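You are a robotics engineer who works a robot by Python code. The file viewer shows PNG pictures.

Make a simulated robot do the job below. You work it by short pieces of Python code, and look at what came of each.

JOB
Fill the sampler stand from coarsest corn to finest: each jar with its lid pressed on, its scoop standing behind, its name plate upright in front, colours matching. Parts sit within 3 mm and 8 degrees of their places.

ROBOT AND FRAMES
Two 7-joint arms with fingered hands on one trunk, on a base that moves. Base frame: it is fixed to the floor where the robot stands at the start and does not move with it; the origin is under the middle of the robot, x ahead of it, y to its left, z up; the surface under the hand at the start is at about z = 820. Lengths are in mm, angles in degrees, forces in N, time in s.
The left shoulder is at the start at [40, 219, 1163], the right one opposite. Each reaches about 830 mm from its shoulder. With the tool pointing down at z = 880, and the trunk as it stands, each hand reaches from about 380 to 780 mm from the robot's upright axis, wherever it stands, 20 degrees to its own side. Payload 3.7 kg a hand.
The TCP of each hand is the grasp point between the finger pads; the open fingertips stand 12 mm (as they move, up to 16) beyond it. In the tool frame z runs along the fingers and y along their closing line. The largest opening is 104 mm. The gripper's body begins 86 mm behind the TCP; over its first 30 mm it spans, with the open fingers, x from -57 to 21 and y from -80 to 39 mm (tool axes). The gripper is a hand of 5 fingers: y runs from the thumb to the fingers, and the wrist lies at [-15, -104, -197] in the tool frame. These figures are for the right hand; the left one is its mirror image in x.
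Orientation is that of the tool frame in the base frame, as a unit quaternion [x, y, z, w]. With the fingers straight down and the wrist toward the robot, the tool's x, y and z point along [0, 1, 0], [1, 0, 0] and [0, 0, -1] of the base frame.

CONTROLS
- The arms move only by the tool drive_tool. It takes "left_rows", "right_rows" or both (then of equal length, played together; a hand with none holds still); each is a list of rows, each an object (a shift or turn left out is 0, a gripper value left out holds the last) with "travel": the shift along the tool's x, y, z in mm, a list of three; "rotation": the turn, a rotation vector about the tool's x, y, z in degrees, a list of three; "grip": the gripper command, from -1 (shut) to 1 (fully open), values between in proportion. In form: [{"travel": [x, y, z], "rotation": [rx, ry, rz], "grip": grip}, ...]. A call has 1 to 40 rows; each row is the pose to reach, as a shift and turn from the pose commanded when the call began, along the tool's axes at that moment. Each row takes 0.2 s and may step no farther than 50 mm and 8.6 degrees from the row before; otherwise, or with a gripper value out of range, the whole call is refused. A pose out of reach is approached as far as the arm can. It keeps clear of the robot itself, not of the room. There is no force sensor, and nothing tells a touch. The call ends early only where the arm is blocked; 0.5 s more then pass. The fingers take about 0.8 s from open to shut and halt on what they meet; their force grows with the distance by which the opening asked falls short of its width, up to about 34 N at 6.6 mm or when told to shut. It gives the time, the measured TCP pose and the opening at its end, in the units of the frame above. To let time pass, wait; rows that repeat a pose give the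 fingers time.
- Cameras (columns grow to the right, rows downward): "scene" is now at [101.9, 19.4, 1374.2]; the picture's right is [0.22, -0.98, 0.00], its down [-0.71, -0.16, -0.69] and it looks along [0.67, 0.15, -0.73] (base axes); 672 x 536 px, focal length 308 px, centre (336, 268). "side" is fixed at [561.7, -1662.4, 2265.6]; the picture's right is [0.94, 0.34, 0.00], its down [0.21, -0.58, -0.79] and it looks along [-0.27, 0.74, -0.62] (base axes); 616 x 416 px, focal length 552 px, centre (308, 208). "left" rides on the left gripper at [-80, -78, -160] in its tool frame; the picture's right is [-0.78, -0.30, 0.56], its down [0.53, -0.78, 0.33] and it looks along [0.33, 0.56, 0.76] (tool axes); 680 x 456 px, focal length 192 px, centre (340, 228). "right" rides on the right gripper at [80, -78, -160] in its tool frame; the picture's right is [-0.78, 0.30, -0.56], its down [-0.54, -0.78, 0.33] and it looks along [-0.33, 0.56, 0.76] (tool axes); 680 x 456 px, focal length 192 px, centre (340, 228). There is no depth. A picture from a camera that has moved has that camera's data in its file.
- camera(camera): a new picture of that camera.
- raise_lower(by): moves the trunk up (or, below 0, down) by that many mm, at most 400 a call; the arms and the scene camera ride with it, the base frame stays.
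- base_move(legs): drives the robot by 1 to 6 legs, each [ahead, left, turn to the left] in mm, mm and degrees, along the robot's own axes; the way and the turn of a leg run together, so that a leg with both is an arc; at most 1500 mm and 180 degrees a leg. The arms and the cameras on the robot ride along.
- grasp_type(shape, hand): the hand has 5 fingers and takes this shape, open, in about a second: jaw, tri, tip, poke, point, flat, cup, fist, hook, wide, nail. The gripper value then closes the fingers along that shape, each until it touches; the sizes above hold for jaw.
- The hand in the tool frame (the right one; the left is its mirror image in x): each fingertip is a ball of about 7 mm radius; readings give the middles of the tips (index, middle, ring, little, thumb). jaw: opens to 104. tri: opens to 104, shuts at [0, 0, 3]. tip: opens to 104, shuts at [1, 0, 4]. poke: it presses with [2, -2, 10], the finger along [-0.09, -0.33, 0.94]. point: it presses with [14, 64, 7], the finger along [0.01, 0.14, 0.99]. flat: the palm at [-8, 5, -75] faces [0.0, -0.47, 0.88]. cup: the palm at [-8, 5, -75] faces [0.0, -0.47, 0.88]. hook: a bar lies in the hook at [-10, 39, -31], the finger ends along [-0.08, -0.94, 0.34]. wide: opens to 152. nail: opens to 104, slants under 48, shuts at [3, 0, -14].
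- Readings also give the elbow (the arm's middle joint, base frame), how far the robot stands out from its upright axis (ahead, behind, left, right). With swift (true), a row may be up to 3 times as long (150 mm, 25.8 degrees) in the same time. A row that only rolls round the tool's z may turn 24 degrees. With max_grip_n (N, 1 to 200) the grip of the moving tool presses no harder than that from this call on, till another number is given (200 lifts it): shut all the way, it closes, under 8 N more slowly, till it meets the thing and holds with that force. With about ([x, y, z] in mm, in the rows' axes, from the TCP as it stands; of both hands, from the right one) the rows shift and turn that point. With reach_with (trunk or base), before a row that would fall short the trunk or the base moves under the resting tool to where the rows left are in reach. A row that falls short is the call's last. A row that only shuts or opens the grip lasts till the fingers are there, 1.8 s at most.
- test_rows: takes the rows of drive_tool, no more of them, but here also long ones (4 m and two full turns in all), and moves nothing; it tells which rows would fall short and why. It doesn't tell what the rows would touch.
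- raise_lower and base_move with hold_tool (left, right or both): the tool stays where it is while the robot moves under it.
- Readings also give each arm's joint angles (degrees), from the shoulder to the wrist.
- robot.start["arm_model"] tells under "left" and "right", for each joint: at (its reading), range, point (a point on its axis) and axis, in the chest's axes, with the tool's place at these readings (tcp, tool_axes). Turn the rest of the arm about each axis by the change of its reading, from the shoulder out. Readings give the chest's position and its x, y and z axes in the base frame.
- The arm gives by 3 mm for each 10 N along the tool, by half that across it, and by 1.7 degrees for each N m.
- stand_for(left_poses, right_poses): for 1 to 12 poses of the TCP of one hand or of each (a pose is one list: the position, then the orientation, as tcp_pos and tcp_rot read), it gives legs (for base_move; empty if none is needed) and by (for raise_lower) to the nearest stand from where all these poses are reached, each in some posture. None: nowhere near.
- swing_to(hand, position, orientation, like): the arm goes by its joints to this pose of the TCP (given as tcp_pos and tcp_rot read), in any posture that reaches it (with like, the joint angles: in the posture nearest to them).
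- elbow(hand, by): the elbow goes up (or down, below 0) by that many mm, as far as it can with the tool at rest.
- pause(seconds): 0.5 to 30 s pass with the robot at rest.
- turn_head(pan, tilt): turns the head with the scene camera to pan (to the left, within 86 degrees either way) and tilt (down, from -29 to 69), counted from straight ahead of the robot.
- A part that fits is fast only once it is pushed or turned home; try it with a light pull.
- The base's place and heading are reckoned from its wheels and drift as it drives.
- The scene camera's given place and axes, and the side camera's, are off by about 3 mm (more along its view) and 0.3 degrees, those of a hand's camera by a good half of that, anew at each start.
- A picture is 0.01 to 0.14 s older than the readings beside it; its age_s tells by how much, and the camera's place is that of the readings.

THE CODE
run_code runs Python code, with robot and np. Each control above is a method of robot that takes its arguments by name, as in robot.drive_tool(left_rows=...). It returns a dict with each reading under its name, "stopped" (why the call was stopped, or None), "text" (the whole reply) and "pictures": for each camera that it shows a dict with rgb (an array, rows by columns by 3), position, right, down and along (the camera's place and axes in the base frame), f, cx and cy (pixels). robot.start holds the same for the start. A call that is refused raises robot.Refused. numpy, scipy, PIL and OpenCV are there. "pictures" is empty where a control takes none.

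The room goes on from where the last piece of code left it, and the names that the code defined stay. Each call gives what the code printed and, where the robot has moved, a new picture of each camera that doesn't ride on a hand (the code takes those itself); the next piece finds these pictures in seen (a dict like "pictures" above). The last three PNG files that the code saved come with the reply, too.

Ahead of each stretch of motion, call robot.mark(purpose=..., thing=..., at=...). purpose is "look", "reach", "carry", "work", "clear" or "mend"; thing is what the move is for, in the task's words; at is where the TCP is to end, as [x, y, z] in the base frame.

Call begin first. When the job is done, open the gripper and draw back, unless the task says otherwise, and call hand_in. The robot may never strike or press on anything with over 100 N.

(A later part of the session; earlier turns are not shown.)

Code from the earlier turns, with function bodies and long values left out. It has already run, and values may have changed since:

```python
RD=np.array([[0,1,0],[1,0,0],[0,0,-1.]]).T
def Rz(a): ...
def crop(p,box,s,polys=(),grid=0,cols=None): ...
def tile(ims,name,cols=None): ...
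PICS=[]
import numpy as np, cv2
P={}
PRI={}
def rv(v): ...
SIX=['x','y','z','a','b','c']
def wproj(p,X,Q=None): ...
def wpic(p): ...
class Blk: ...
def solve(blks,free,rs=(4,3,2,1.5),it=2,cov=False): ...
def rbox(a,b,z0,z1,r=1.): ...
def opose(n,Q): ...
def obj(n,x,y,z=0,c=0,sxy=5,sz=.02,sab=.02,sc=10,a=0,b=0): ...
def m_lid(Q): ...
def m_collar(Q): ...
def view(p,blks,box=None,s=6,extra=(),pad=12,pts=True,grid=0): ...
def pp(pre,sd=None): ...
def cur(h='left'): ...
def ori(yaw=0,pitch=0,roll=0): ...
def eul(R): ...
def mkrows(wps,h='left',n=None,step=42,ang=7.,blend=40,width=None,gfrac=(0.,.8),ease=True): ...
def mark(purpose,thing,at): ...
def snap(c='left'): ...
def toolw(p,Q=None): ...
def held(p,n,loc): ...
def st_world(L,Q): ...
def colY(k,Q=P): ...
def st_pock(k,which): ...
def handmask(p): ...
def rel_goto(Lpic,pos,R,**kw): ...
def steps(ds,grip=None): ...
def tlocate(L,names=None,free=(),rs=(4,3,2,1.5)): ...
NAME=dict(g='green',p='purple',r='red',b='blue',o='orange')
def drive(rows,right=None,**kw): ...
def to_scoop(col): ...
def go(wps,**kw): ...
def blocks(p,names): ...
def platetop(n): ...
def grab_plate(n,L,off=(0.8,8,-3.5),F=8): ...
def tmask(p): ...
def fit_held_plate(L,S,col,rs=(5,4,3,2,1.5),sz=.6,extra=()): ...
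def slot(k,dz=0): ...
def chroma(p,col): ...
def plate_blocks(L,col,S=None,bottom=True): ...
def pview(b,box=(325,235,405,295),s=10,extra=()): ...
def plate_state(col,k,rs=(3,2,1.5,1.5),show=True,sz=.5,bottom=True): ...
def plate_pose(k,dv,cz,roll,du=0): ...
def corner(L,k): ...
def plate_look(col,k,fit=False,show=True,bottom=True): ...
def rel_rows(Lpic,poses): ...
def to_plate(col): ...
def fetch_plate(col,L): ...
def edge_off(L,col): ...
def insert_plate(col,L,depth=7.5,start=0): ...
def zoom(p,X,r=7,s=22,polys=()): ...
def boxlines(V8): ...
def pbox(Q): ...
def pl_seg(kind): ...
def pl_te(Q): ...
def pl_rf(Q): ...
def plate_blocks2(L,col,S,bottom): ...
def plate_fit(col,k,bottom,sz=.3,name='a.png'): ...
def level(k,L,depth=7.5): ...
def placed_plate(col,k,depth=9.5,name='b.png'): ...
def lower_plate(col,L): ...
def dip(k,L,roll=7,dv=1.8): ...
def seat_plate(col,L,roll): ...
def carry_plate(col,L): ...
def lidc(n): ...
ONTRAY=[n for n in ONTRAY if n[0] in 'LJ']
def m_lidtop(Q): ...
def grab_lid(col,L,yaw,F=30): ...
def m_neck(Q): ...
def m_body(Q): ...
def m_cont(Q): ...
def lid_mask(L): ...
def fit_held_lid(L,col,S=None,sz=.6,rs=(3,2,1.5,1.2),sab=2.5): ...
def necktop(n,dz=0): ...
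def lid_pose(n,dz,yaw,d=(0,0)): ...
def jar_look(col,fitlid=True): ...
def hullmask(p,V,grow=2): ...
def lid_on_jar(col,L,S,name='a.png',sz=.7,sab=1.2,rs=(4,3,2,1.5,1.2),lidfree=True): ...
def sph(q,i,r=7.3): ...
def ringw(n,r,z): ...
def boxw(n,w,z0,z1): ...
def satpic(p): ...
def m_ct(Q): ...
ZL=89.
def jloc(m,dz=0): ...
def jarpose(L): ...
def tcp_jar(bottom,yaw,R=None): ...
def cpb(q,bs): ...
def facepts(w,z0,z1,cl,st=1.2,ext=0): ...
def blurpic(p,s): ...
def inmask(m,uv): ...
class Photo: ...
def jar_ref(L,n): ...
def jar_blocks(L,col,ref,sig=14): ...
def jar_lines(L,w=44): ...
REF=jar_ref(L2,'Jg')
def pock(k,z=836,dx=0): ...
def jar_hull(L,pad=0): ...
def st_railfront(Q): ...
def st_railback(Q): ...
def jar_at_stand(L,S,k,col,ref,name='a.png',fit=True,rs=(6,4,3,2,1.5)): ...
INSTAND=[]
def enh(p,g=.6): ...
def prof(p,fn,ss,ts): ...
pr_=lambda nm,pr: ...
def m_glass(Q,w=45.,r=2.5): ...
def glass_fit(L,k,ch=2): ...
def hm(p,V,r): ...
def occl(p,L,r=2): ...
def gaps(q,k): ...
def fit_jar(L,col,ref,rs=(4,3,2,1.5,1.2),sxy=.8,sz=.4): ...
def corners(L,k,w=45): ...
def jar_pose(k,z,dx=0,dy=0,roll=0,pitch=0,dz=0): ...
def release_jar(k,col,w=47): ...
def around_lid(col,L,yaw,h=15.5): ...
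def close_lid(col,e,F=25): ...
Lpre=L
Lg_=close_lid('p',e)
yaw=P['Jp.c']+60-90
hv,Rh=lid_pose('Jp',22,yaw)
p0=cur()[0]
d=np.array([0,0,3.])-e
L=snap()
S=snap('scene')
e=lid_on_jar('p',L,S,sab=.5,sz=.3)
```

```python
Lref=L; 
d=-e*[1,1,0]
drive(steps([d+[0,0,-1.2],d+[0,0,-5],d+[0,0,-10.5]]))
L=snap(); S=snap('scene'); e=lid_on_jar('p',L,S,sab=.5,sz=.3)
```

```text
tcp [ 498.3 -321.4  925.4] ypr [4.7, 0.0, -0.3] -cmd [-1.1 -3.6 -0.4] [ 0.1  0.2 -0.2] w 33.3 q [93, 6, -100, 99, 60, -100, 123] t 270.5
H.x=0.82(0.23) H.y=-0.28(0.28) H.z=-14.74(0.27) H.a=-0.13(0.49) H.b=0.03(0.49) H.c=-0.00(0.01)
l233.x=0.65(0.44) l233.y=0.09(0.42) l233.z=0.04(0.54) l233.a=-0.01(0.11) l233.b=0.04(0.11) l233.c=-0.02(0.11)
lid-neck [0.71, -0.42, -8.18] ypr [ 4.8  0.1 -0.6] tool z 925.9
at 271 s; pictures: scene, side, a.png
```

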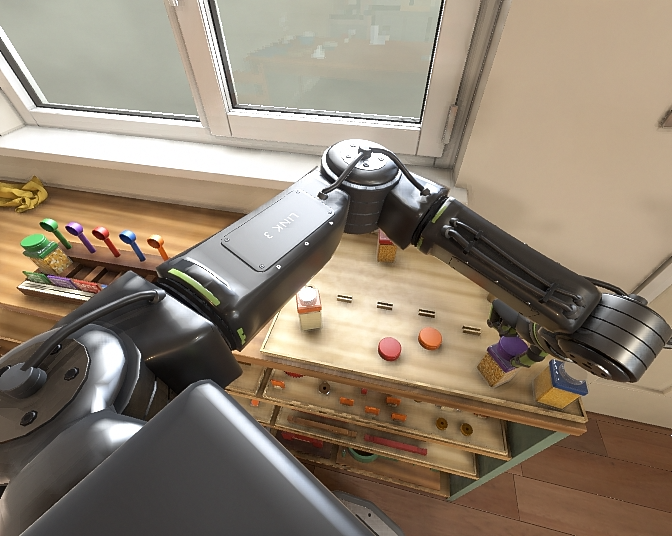

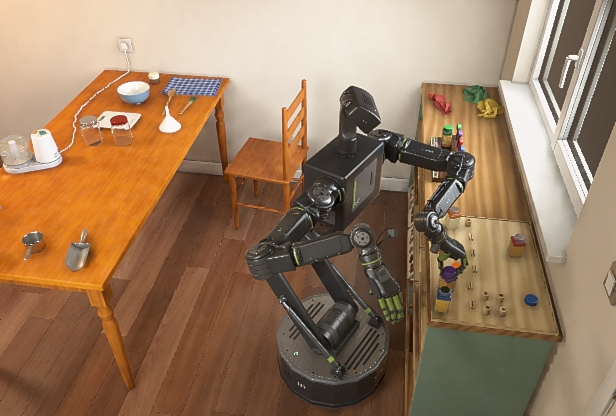

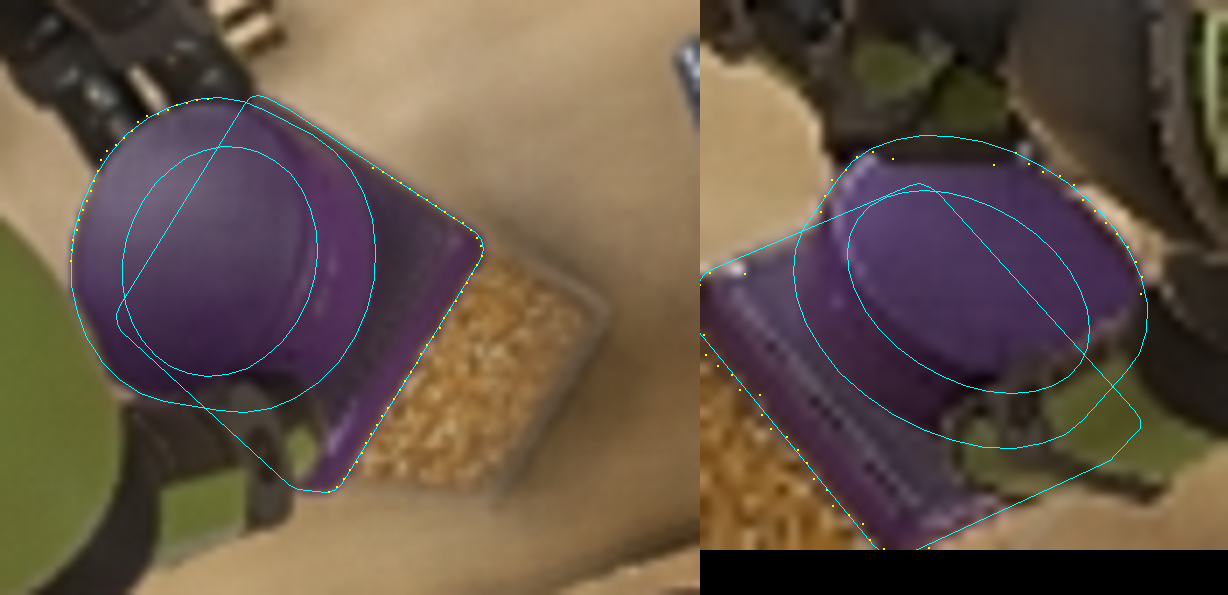

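```python
def press_pull(col,L,e,F=45,up=8):
    global REF
    n='J'+col; tw=toolw(L)[0]; g=11+e[2]; dz=g+F*.3
    mark('work',NAME[col]+' lid',tw-[0,0,g]); d=-e*[.5,.5,0]
    drive(steps([d+[0,0,-g-1.5],d+[0,0,-g-F*.14],d+[0,0,-g-F*.24],d+[0,0,-dz],d+[0,0,-dz]]))
    Lp_=snap(); Sp_=snap('scene'); e2=lid_on_jar(col,Lp_,Sp_,sab=.5,sz=.6,name=None)
    REF=jar_ref(Lp_,n); REF['gz']=P['G.z']-.2; print('ref',REF['G'])
    drive(steps([[0,0,F*.15],[0,0,F*.3+.5],[0,0,F*.3+up*.6],[0,0,F*.3+up+1]]))
    Lq=snap(); Sq=snap('scene'); b=fit_jar(Lq,col,REF); t,R=jarpose(Lq); print('jar bottom',t,eul(R@RD))
    c=wproj(Sq,necktop(n,-30)).astype(int)
    tile([crop(q,(315,230,410,315),7) for q in (Lp_,Lq)],'a.png'); tile([crop(q,(c[0]-35,c[1]-40,c[0]+35,c[1]+40),8) for q in (Sp_,Sq)],'b.png')
    return Lq
L=press_pull('p',L,e)
```

```text
tcp [ 498.9 -321.4  921.1] ypr [4.9, -0.4, -0.7] -cmd [-0.2 -3.7 11.7] [-0.2 -0.2 -0.1] w 33.9 q [92, 5, -102, 98, 59, -99, 124] t 271.6
H.x=0.91(0.34) H.y=0.00(0.35) H.z=-13.99(0.44) H.a=-0.04(0.49) H.b=-0.09(0.49) H.c=-0.00(0.01)
l235.x=-0.59(0.44) l235.y=-0.90(0.43) l235.z=-0.63(0.67) l235.a=0.04(0.11) l235.b=-0.04(0.11) l235.c=0.01(0.11)
lid-neck [1.04, -0.41, -10.93] ypr [ 5.  -0.5 -0.6] tool z 922.3
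ref {'x': -0.052416801872662344, 'y': 0.4265570449305262, 'z': -7.1652124789016955, 'a': 0.6041708529261615, 'b': 0.38286272050846243, 'c': 29.881141426491155}
tcp [ 497.3 -321.8  931.3] ypr [4.9, 0.0, -0.2] -cmd [-1.9 -4.  -0.6] [ 0.3  0.2 -0.1] w 33.1 q [93, 6, -100, 99, 60, -100, 123] t 272.8
G [0.0, 0.24, -7.36, -1.12, 2.67, 31.14] bottom in hand [ -4.2  -1.5 -96.2] rms 13.5
jar bottom [ 493.3 -323.6  834.2] [36.   2.6 -1.5]
at 273 s; pictures: scene, side, a.png, b.png
```

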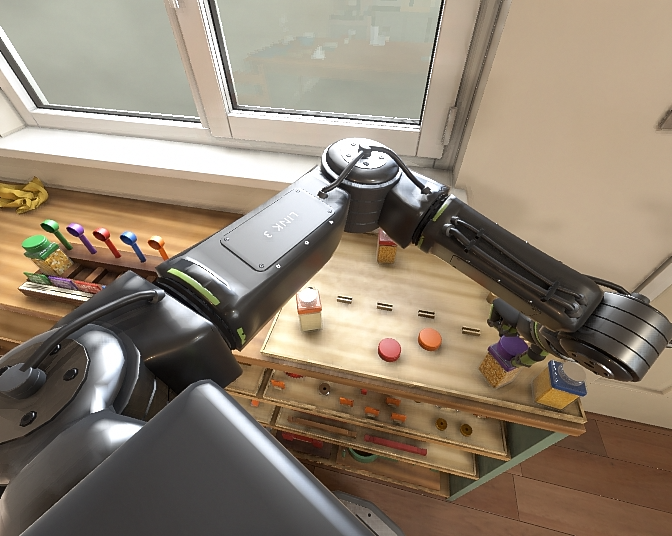

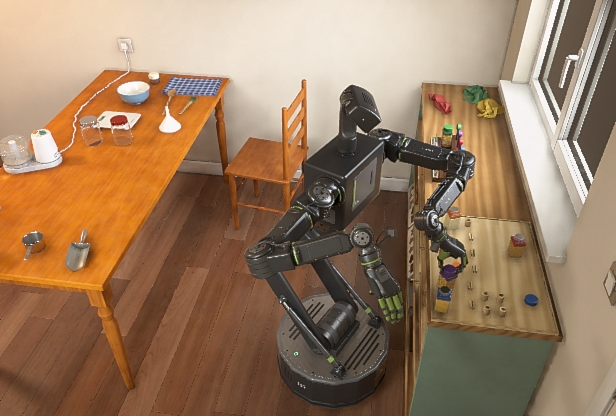

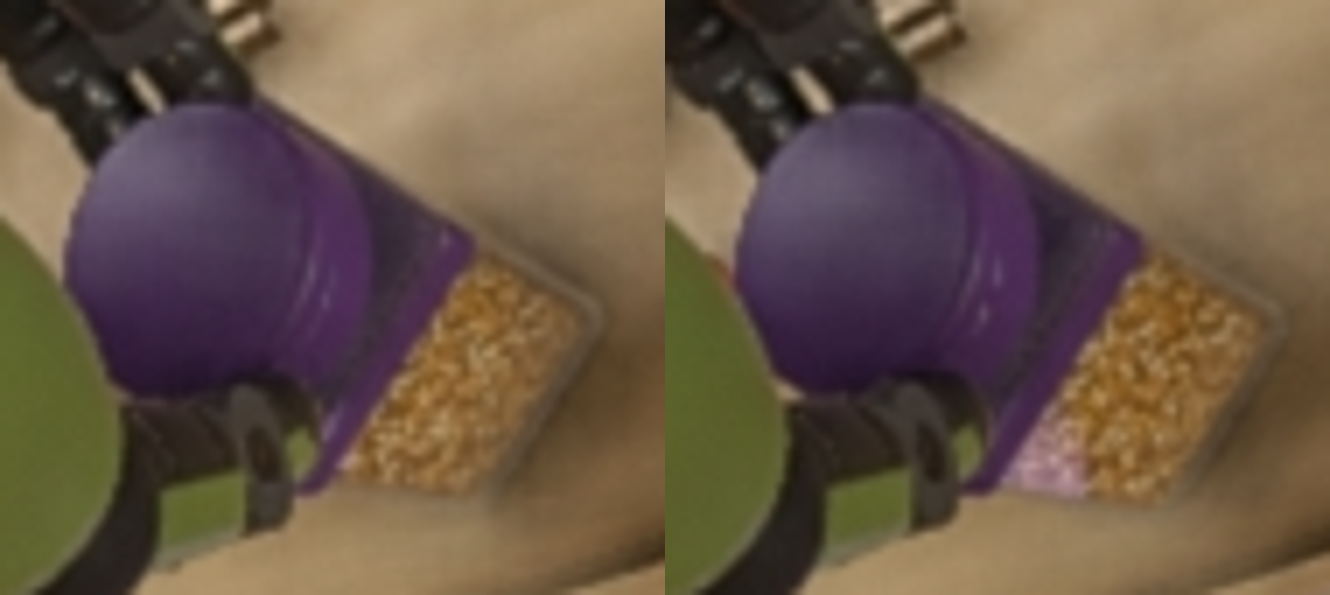

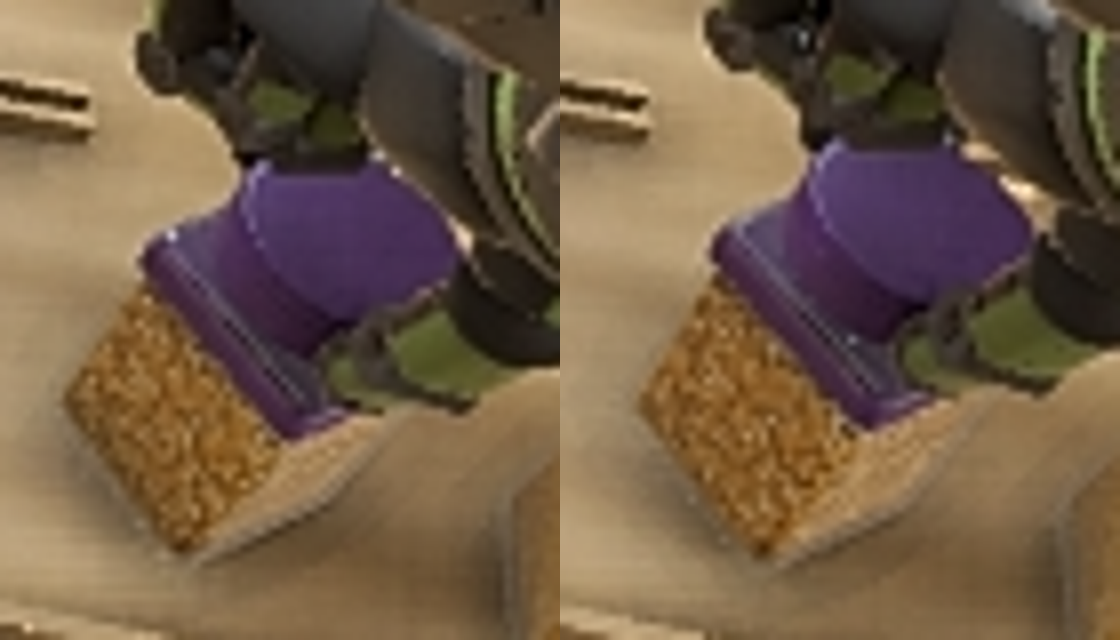

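```python
def norm_ref():
    k=round((P['G.c']+60)/90)
    if k: P['G.c']-=90*k; REF['X']=REF['X']@Rz(90*k).T
norm_ref(); b=fit_jar(L,'p',REF); ONTRAY.remove('Jp')
GSH=[0,0,0]
hov,Rp=jar_pose(2,882,-7,-2,roll=2); print(hov,eul(Rp))
mark('carry','purple jar',jar_pose(2,836)[0])
p0=cur()[0]
wps=[(p0+[4,4,45],None),([585,-200,1032],ori(22)),([630,20,1036],ori(40)),([600,200,1025],ori(52)),([524,330,1008],Rp),([524,520,995],None),(hov,None)]
rows=mkrows(wps,step=44,blend=50); print(len(rows)); t=robot.test_rows(left_rows=rows)['text']; print(t[:300])
if t.startswith('every'):
    drive(rows); L=snap(); S=snap('scene'); e=jar_at_stand(L,S,2,'p',REF); e,b=glass_fit(L,2); corners(L,2)
    tile([view(L,cpb(L,b),(355,255,415,315),12)],'b.png')
```

```text
G [-0.0, 0.24, -7.36, -1.13, 2.67, -58.83] bottom in hand [ -4.2  -1.5 -96.2] rms 13.5
[529.5 588.8 978.3] [59.5 -0.4  4.9]
27
every row is in reach
left fingertips at the last pose, as now bent (base frame): [[415.0, 704.0, 974.0], [397.0, 709.0, 974.0], [373.0, 683.0, 1042.0], [362.0, 685.0, 1047.0], [389.0, 660.0, 971.0]]
tcp [530.4 589.4 975.3] ypr [59.7, -0.5, 4.7] -cmd [ 0.3 -3.6  1. ] [0.2 0.1 0.1] w 32.4 q [100, 124, -92, 84, 52, -68, 48] t 279.3
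G [-1.22, -1.27, -7.38, -1.34, 0.14, -68.41] bottom in hand [ -1.4  -3.4 -96.4] rms 11.9
l239.x=1.26(0.37) l239.y=-0.28(0.38) l239.z=-2.37(0.31) l239.a=0.02(0.07) l239.b=0.01(0.08) l239.c=0.01(0.07)
bottom-pocket [-2.78, -1.25, 29.53] ypr [-9.5, -1.6, 3.9] tool [530.6 588.4 975.9]
  glass shift -1.87(0.16) -0.25(0.11) yaw 3.48 n=47 -> e [-4.67, -1.19, 29.48]
  FL,FR,BR,BL [[-24.7, 23.5, 30.6], [-29.4, -21.1, 27.4], [15.4, -25.9, 28.4], [20.0, 18.8, 31.5]]
at 279 s; pictures: scene, side, a.png, b.png
```

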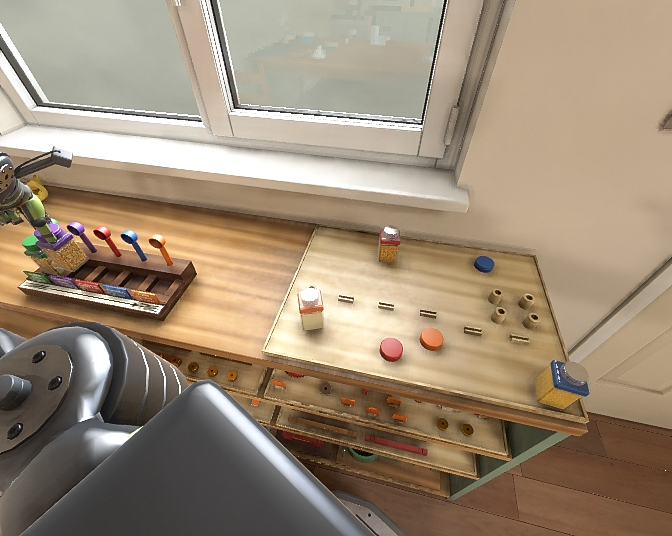

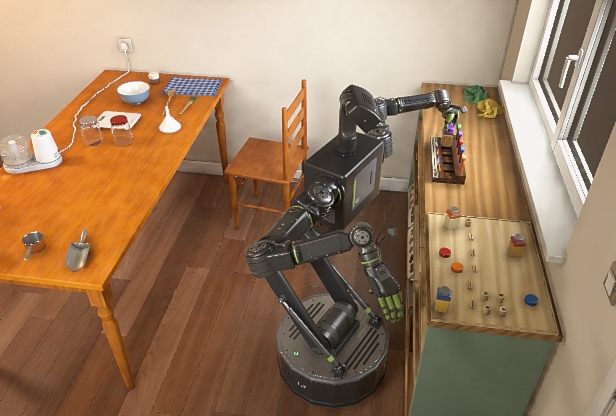

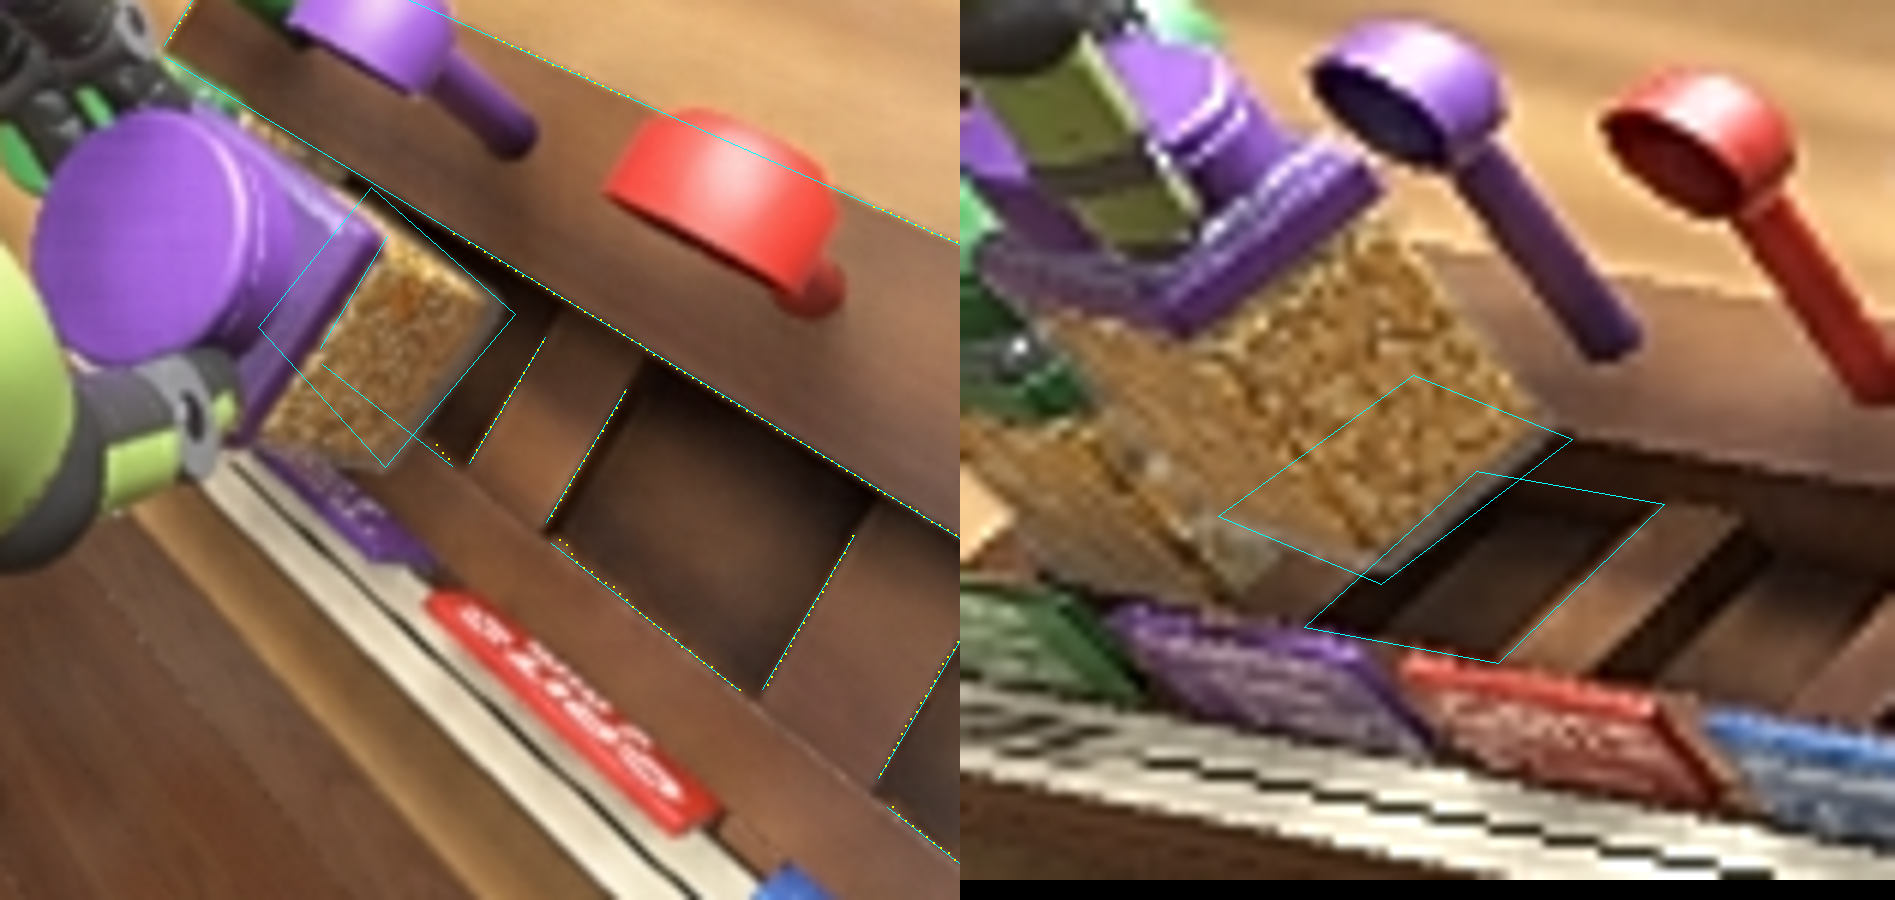

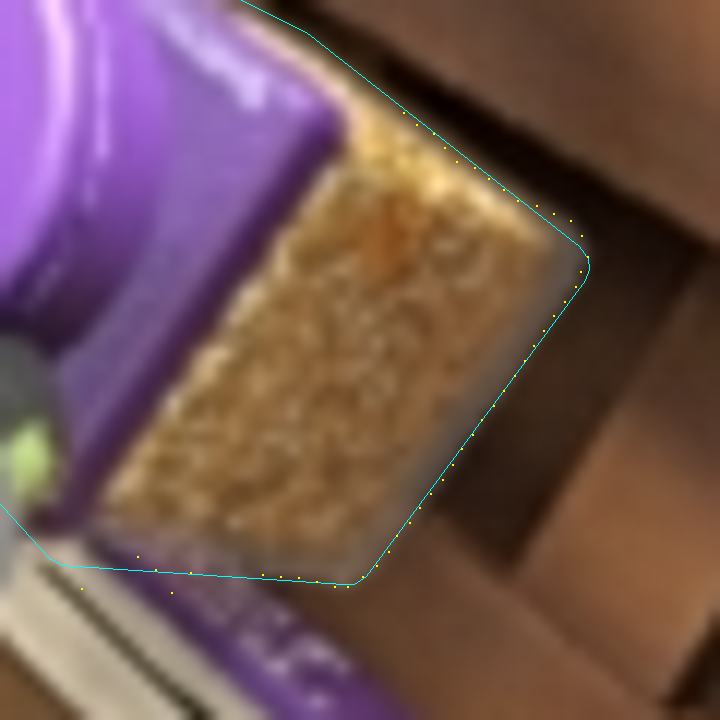

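```python
src='''
def edge_blocks(L,col,ch=2,glass=True):
    Vl=held(L,'G',jloc(m_lid,82))(P); Vc=held(L,'G',jloc(m_collar))(P)
    Lj=chroma(L,col); Lj['mask']=lid_mask(L)|handmask(L)|hullmask(L,Vl,2)
    Ll=chroma(L,col); Ll['mask']=lid_mask(L)|hullmask(L,Vc,3)
    b=[Blk(Lj,held(L,'G',jloc(m_collar)),'hull',sign=-1,thr=4,sig=.5),Blk(Ll,held(L,'G',jloc(m_lid,82)),'hull',sign=-1,thr=3,sig=.6)]
    if glass:
        q=dict(L); s=L['rgb'][...,ch].astype('f4'); q['f32']=np.dstack([s,s,s]); q['mask']=handmask(L)|hullmask(L,Vc,3)
        for k in range(1,6): q['mask']|=hm(L,st_world(rbox(5,57,850,879,.5)+[P['sd.sx'],colY(k),0],P),2)
        b.append(Blk(q,held(L,'G',jloc(m_glass)),'hull',sign=-1,thr=10,sig=.35))
    return b
def fit_edge(L,col,gz,rs=((4,3),(2,1.5,1.2,1)),glass=True):
    for k,s in zip(SIX,(1.5,1.5,.03,4,4,6)): PRI['G.'+k]=(P['G.'+k],s)
    PRI['G.z']=(gz,.03)
    for rr in rs:
        b=edge_blocks(L,col,glass=glass); sd=solve(b,lambda k:k.startswith('G.'),rs=rr,it=2)
    t,R=opose('G',P); print('G',[round(float(P['G.'+k]),2) for k in SIX],'sd',[round(float(sd['G.'+k]),2) for k in SIX],'bottom',(t-ZL*R[:,2]).round(2),'n',[len(x.i) for x in b],'rms',[round(float((x.res(P)*x.sig).std()),2) for x in b if len(x.i)])
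    for k in 'xyc': P['GS.'+k]=0
    return b
def jar_err(L,k):
    t,R=jarpose(L); e=Rz(-P['st.c'])@(t-pock(k,850.1)); print('  e',e.round(2).tolist(),'ypr',(eul(R@RD)-[P['st.c'],0,0]).round(1).tolist(),end=' '); corners(L,k); return e
'''
open('/workdir/jarlib.py','a').write(src); exec(src)
Gp={k:P['G.'+k] for k in SIX}; byn={p['nm']:p for p in PICS if 'nm' in p}
for k,a,c in [('l206',.3,-61),('l208',.8,-61),('l210',1.4,-61),('l212',3.7,-58.8),('l214',1.7,-59.5),('l216',1.8,-60),('l218',2,-60.7)]:
    for j,v in zip(SIX,(.6,1.2,-7.2,a,1,c)): P['G.'+j]=v
    print(k); fit_edge(byn[k],'g',-7.2,rs=((2.5,),(2,1.5,1.2,1))); jar_err(byn[k],1)
for k in SIX: P['G.'+k]=Gp[k]
P['G.c']=-65
b=fit_edge(L,'p',-7.35); e=jar_err(L,2)
tile([view(L,cpb(L,b),(318,235,415,315),12)],'a.png')
```

```text
l206
G [1.5, 0.44, -7.2, 0.96, 3.01, -59.23] sd [0.16, 0.2, 0.03, 0.18, 0.14, 0.39] bottom [ -3.2   1.9 -96.1] n [33, 22, 47] rms [0.31, 0.27, 0.29]
  e [-1.85, -0.75, 4.5] ypr [2.2, 0.8, -0.9]   FL,FR,BR,BL [[-25.2, 20.9, 4.5], [-23.5, -24.1, 5.2], [21.5, -22.4, 4.5], [19.8, 22.6, 3.8]]
l208
G [1.54, 0.43, -7.2, 1.52, 2.51, -59.77] sd [0.17, 0.22, 0.03, 0.19, 0.15, 0.4] bottom [ -2.4   2.8 -96.1] n [33, 22, 47] rms [0.39, 0.3, 0.34]
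  e [-1.75, -0.45, 0.18] ypr [1.7, 1.0, -0.2]   FL,FR,BR,BL [[-24.9, 21.4, 0.5], [-23.6, -23.6, 0.6], [21.4, -22.3, -0.2], [20.1, 22.7, -0.3]]
l210
G [1.48, 0.43, -7.2, 2.47, 2.33, -59.31] sd [0.15, 0.18, 0.03, 0.2, 0.15, 0.38] bottom [ -2.1   4.3 -96. ] n [35, 22, 47] rms [0.24, 0.35, 0.36]
  e [-1.28, 0.46, -0.98] ypr [2.1, 1.7, 0.7]   FL,FR,BR,BL [[-24.6, 22.1, -0.0], [-22.9, -22.8, -0.6], [22.0, -21.2, -1.9], [20.4, 23.8, -1.3]]
l212
G [1.5, 0.48, -7.2, 4.64, 1.7, -58.29] sd [0.16, 0.2, 0.03, 0.2, 0.16, 0.41] bottom [ -1.1   7.7 -95.9] n [31, 19, 43] rms [0.22, 0.24, 0.33]
  e [-2.26, 0.62, -0.84] ypr [3.2, 3.3, 2.3]   FL,FR,BR,BL [[-25.9, 21.8, 1.4], [-23.5, -23.1, -0.6], [21.4, -20.6, -3.0], [19.0, 24.3, -1.1]]
l214
G [1.31, 0.4, -7.2, 2.74, 2.33, -58.05] sd [0.15, 0.17, 0.03, 0.2, 0.15, 0.4] bottom [ -2.3   4.7 -96. ] n [33, 20, 46] rms [0.19, 0.2, 0.32]
  e [-0.69, -1.15, 3.69] ypr [0.4, 0.6, 0.2]   FL,FR,BR,BL [[-23.4, 21.2, 4.0], [-23.0, -23.8, 3.8], [22.0, -23.5, 3.3], [21.6, 21.5, 3.6]]
l216
G [1.33, 0.69, -7.2, 3.19, 2.18, -58.8] sd [0.15, 0.17, 0.03, 0.2, 0.15, 0.4] bottom [ -2.    5.6 -96. ] n [32, 21, 45] rms [0.19, 0.2, 0.3]
  e [-0.81, -0.58, 0.76] ypr [0.2, 1.0, 1.1]   FL,FR,BR,BL [[-23.4, 21.8, 1.6], [-23.2, -23.2, 0.7], [21.8, -23.0, -0.1], [21.6, 22.0, 0.8]]
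l218
G [1.43, 1.16, -7.2, 3.0, 2.58, -59.52] sd [0.14, 0.18, 0.03, 0.19, 0.15, 0.38] bottom [ -2.6   5.8 -96. ] n [35, 19, 46] rms [0.2, 0.23, 0.25]
  e [-0.47, 0.98, 0.08] ypr [0.3, 1.2, 3.3]   FL,FR,BR,BL [[-23.1, 23.3, 1.8], [-22.8, -21.6, -0.8], [22.2, -21.3, -1.6], [21.9, 23.6, 0.9]]
G [1.45, -1.06, -7.35, -0.24, 2.81, -62.67] sd [0.13, 0.17, 0.03, 0.16, 0.12, 0.33] bottom [ -2.9  -1.4 -96.2] n [44, 24, 40] rms [0.23, 0.22, 0.29]
  e [-5.19, -1.53, 29.6] ypr [-3.7, 0.7, 2.2]   FL,FR,BR,BL [[-26.2, 22.3, 30.8], [-29.1, -22.5, 29.1], [15.8, -25.4, 28.4], [18.7, 19.5, 30.1]]
at 279 s; pictures: a.png
```

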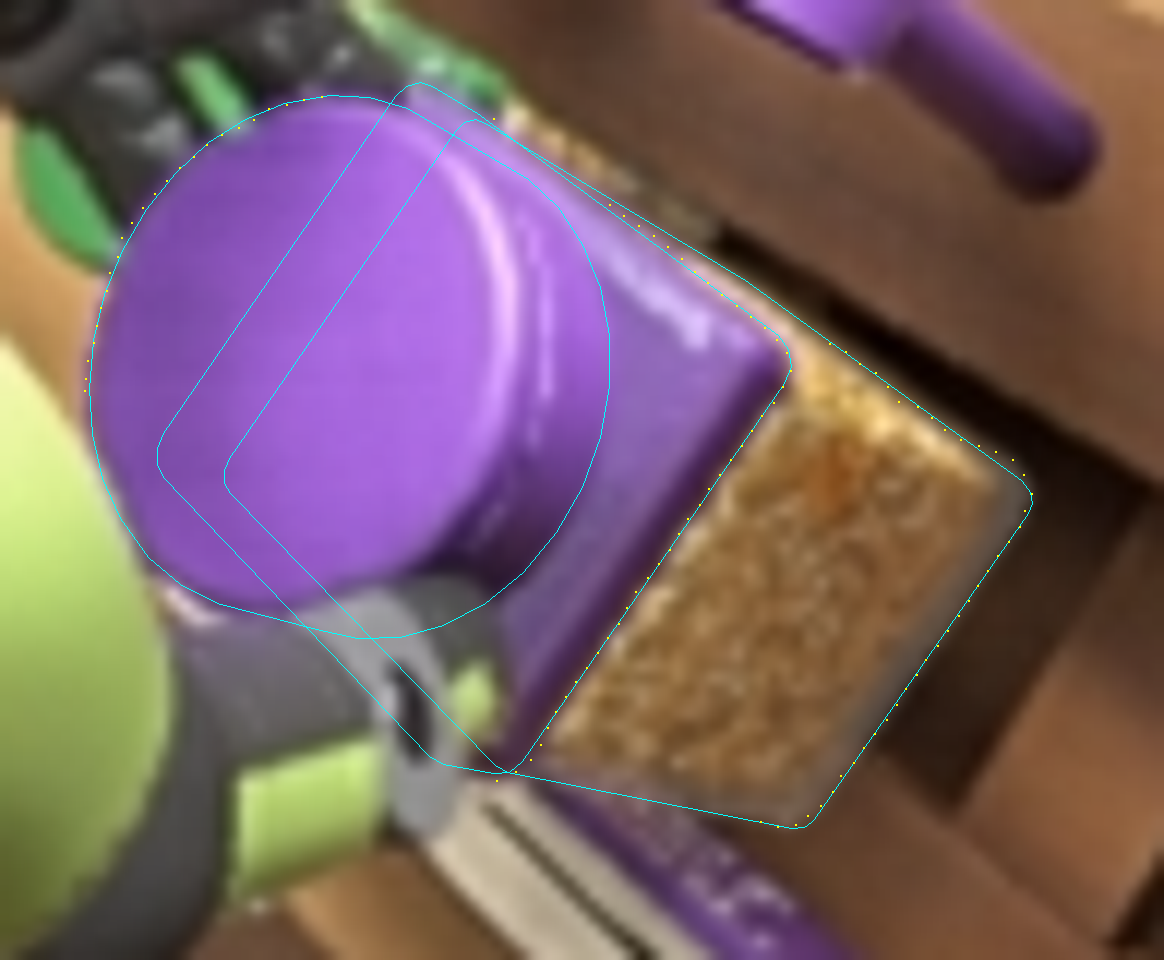

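```python
src='''
BI=dict(x=-.85,y=-.2,yaw=.8,pitch=1.5,roll=-.7)
def jar_pose(k,z,dx=0,dy=0,roll=0,pitch=0,dz=0,yaw=0):
    R=rv([roll+BI['roll'],pitch+BI['pitch'],0])@Rz(P['st.c']+yaw+BI['yaw']); b=st_world([[-50+dx+BI['x'],colY(k)+dy+BI['y'],z]],P)[0]
    p,Rt=tcp_jar(b,0,R); return p+[0,0,dz],Rt
def reg_stand(L,rs=(6,4,3,2,1.5)):
    for j in SIX: P[L['nm']+'.'+j]=0
    for rr in (rs[:2],rs[2:]):
        Lm=dict(L); Lm['mask']=handmask(L)|occl(L,L)
        b=[Blk(Lm,st_pock(j,'FLR'),'segs',thr=7,sig=.6) for j in range(1,6) if j not in INSTAND]+[Blk(Lm,st_railback,'segs',thr=10,sig=.6),Blk(Lm,st_railfront,'segs',thr=8,sig=.7)]+[Blk(Lm,f,'segs',thr=12,sig=.6) for f in XSEG]
        sd=solve(b,lambda n:n.split('.')[0]==L['nm'],rs=rr)
    pp(L['nm']+'.',sd); return b
XSEG=[]
def look_jar(k,col,gz,glass=True,L=None,S=None):
    if L is None: L=snap(); S=snap('scene')
    bj=fit_edge(L,col,gz,glass=glass); b=reg_stand(L)
    t,R=jarpose(L); e=Rz(-P['st.c'])@(t-pock(k,850.1))-[BI['x'],BI['y'],0]; a=eul(R@RD)-[P['st.c']+BI['yaw'],BI['pitch'],BI['roll']]
    Rj=rv([a[2],a[1],0])@Rz(a[0]); s=23; C=np.array([[-s,s,0],[-s,-s,0],[s,-s,0],[s,s,0]])@Rj.T+e
    print('foot',e.round(2).tolist(),'ypr',a.round(1).tolist(),'FL,FR,BR,BL',C.round(1).tolist(),'tool',toolw(L)[0].round(1))
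    ims=[view(L,cpb(L,b+bj),(318,225,458,355),7)]
    if S is not None:
        c=wproj(S,pock(k,875)).astype(int); x0=max(0,c[0]-42); ims.append(crop(wpic(S),(x0,c[1]-45,x0+85,c[1]+37),11))
    tile(ims,'a.png'); return L,e
'''
open('/workdir/jarlib.py','a').write(src); exec(src)
GZ=-7.35
drive(rel_rows(L,[jar_pose(2,876,-4.5,0,roll=3.5,pitch=-1,yaw=-1.5),jar_pose(2,866,-3.5,1.5,roll=4.5,pitch=-1),jar_pose(2,857,-1.5,1.5,roll=4.5,pitch=-1),jar_pose(2,854.5,-0.5,1.5,roll=4.5,pitch=-1)]))
L,e=look_jar(2,'p',GZ)
```

```text
tcp [534.4 589.3 951. ] ypr [63.9, -0.4, 6.2] -cmd [ 0.7 -3.7  2.1] [-0.2  0.2 -0.2] w 32.4 q [101, 124, -97, 85, 48, -67, 57] t 280.5
G [1.37, -1.82, -7.35, -0.17, 2.96, -60.78] sd [0.13, 0.19, 0.03, 0.17, 0.13, 0.34] bottom [ -3.2  -2.1 -96.2] n [41, 24, 48] rms [0.32, 0.16, 0.3]
l241.x=1.25(0.34) l241.y=0.65(0.33) l241.z=-1.54(0.26) l241.a=0.04(0.07) l241.b=0.12(0.08) l241.c=-0.05(0.07)
foot [0.1, 0.26, 5.1] ypr [1.6, -0.9, 4.2] FL,FR,BR,BL [[-23.5, 22.6, 6.3], [-22.2, -23.3, 3.0], [23.8, -22.0, 3.9], [22.4, 23.8, 7.2]] tool [534.1 588.1 951.3]
at 281 s; pictures: scene, side, a.png
```

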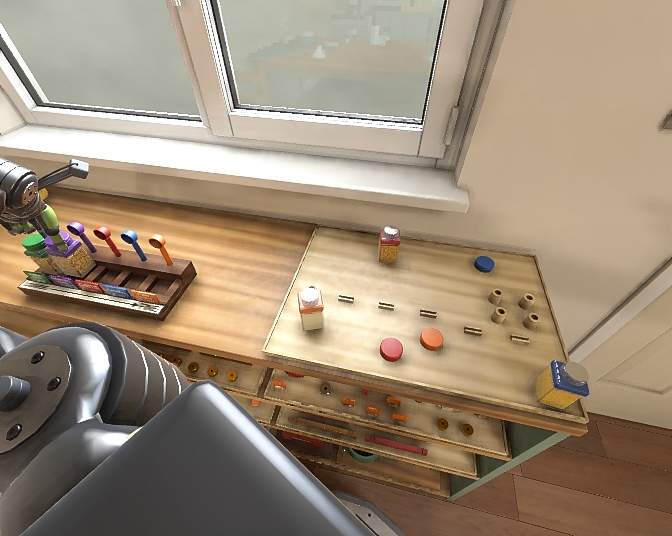

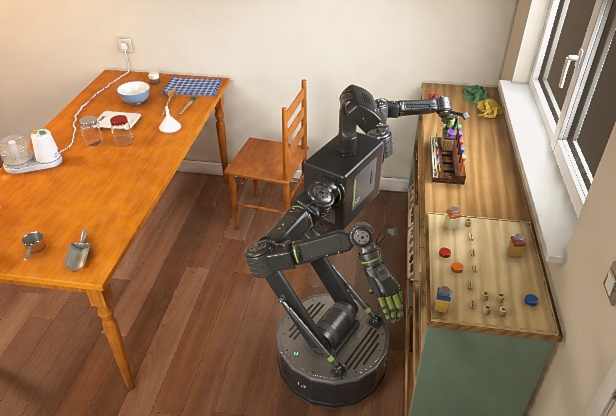

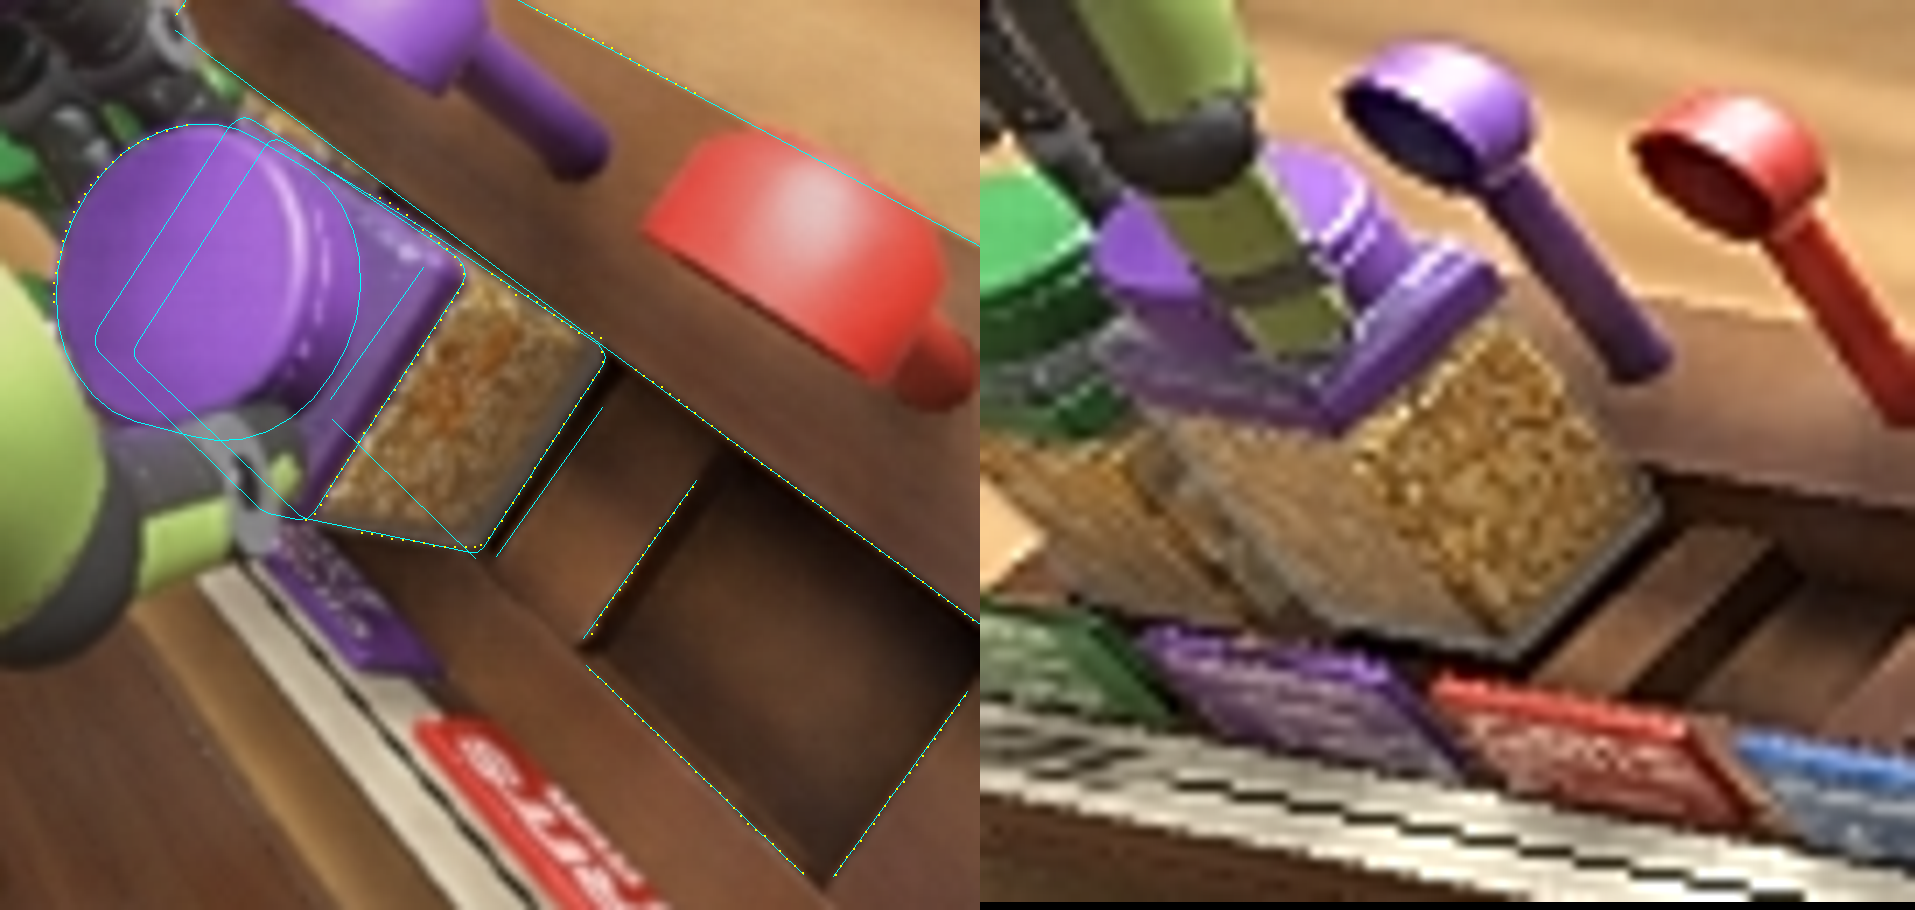

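```python
kw=dict(roll=4.5,pitch=-1.0,yaw=0.3)
drive(rel_rows(L,[jar_pose(2,853.3,0.7,1.7,**kw),jar_pose(2,851.5,0.9,1.7,**kw),jar_pose(2,849.4,0.9,1.7,**kw)]))
L,e=look_jar(2,'p',GZ)
```

```text
tcp [533.8 591.2 944.9] ypr [62.8, -0.7, 6.5] -cmd [-0.5 -2.8  1.8] [-0.   0.   0.1] w 32.4 q [101, 124, -98, 84, 47, -65, 56] t 281.6
G [1.38, -1.86, -7.35, -0.38, 2.9, -60.93] sd [0.13, 0.18, 0.03, 0.16, 0.12, 0.34] bottom [ -3.1  -2.5 -96.2] n [43, 24, 49] rms [0.3, 0.17, 0.26]
l243.x=2.17(0.33) l243.y=0.67(0.32) l243.z=-0.84(0.27) l243.a=0.12(0.07) l243.b=0.12(0.08) l243.c=-0.01(0.07)
foot [0.37, 2.03, -0.59] ypr [0.4, -1.1, 4.6] FL,FR,BR,BL [[-22.8, 24.8, 0.8], [-22.4, -21.0, -2.9], [23.6, -20.7, -2.0], [23.2, 25.1, 1.7]] tool [534.1 589.3 945.5]
at 282 s; pictures: scene, side, a.png
```

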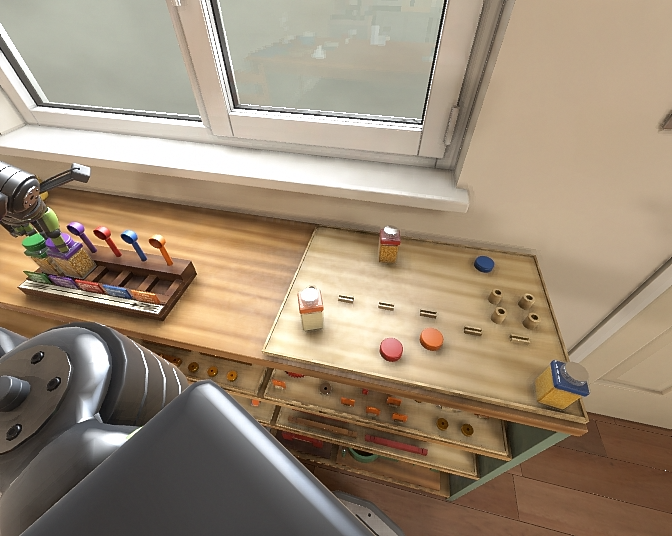

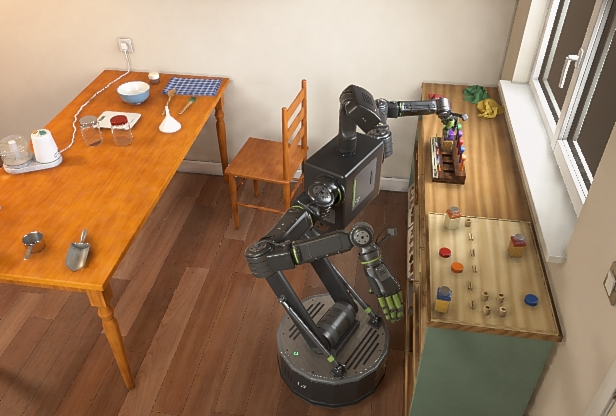

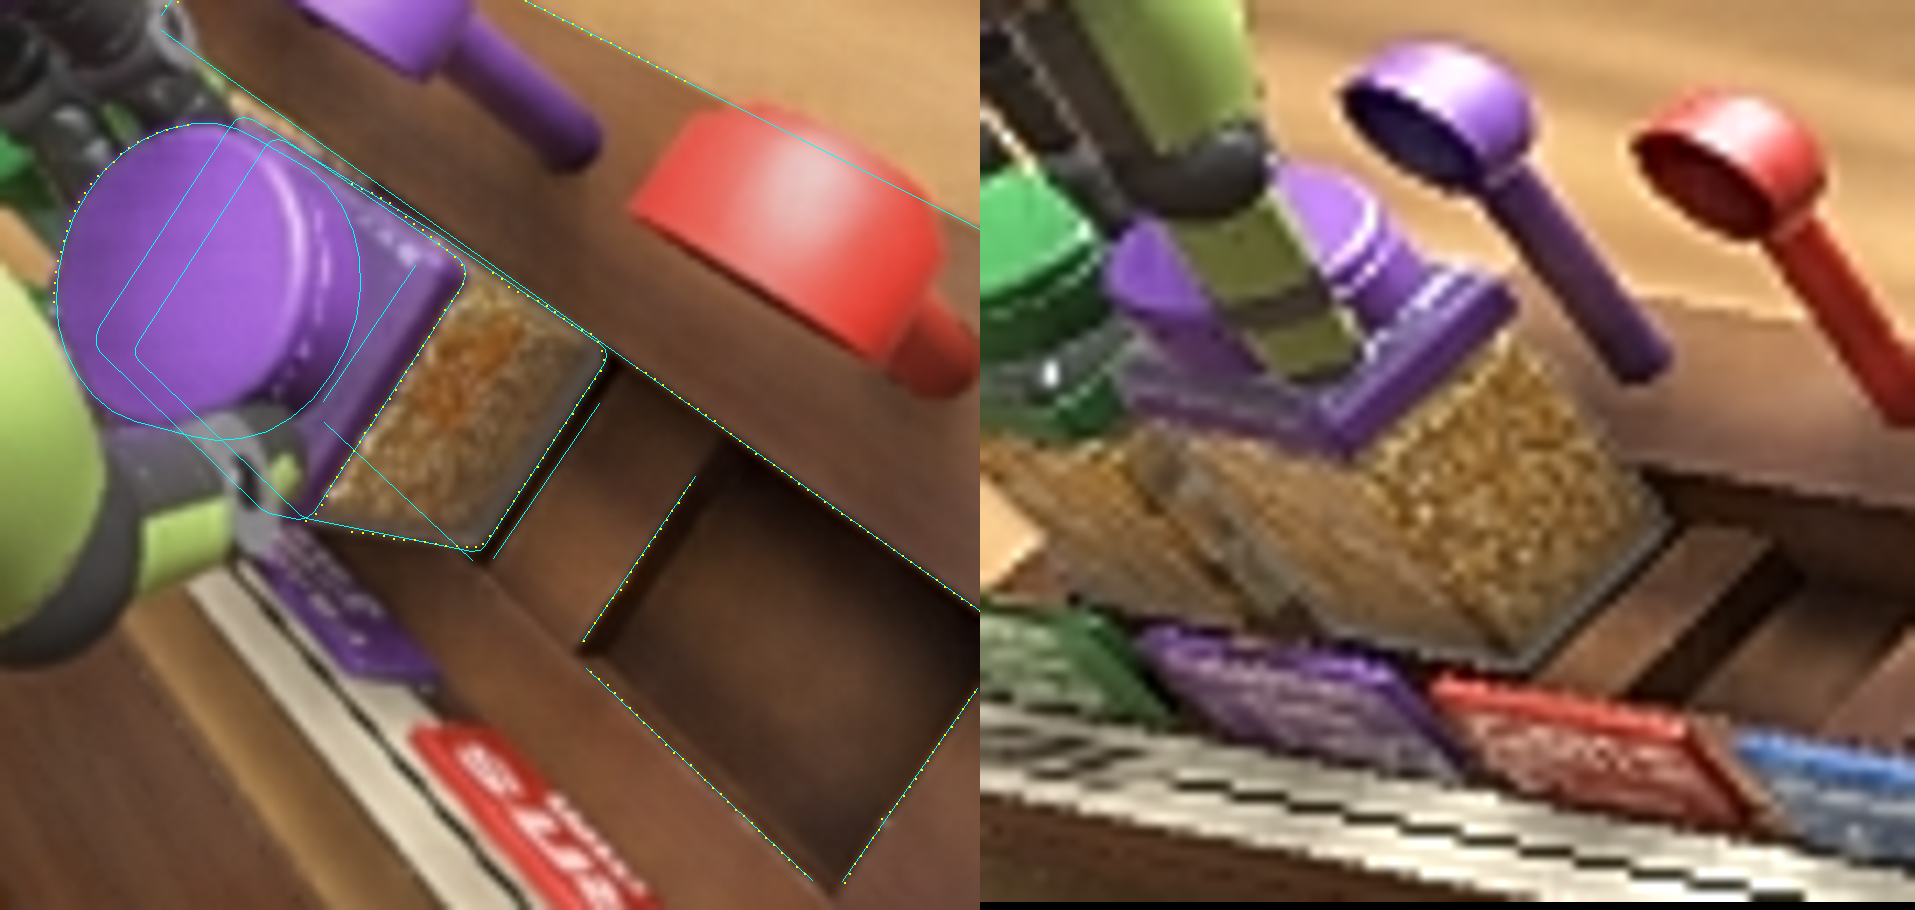

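```python
drive(rel_rows(L,[jar_pose(2,849.6,0.5,-1.3,roll=4,pitch=-.7),jar_pose(2,848.5,0.5,-1.5,roll=3.5,pitch=-.5),jar_pose(2,845,0.3,-1.0,roll=2.3,pitch=-.4)]))
L,e=look_jar(2,'p',GZ)
```

```text
tcp [534.6 590.3 941.3] ypr [62.3, 0.1, 4.7] -cmd [-0.9 -4.5  2.5] [ 0.4  0.2 -0.1] w 32.4 q [101, 123, -98, 82, 50, -65, 54] t 282.5
G [1.35, -1.41, -7.35, 0.13, 2.55, -62.46] sd [0.13, 0.17, 0.03, 0.16, 0.13, 0.35] bottom [ -2.6  -1.2 -96.3] n [43, 24, 49] rms [0.31, 0.19, 0.3]
l245.x=0.43(0.33) l245.y=0.99(0.32) l245.z=-1.59(0.26) l245.a=0.10(0.07) l245.b=0.11(0.08) l245.c=0.04(0.07)
foot [-0.58, 0.86, -4.22] ypr [-1.6, -0.0, 3.0] FL,FR,BR,BL [[-22.9, 24.5, -3.0], [-24.2, -21.4, -5.4], [21.8, -22.8, -5.5], [23.1, 23.2, -3.0]] tool [535.3 590.6 942.1]
at 283 s; pictures: scene, side, a.png
```

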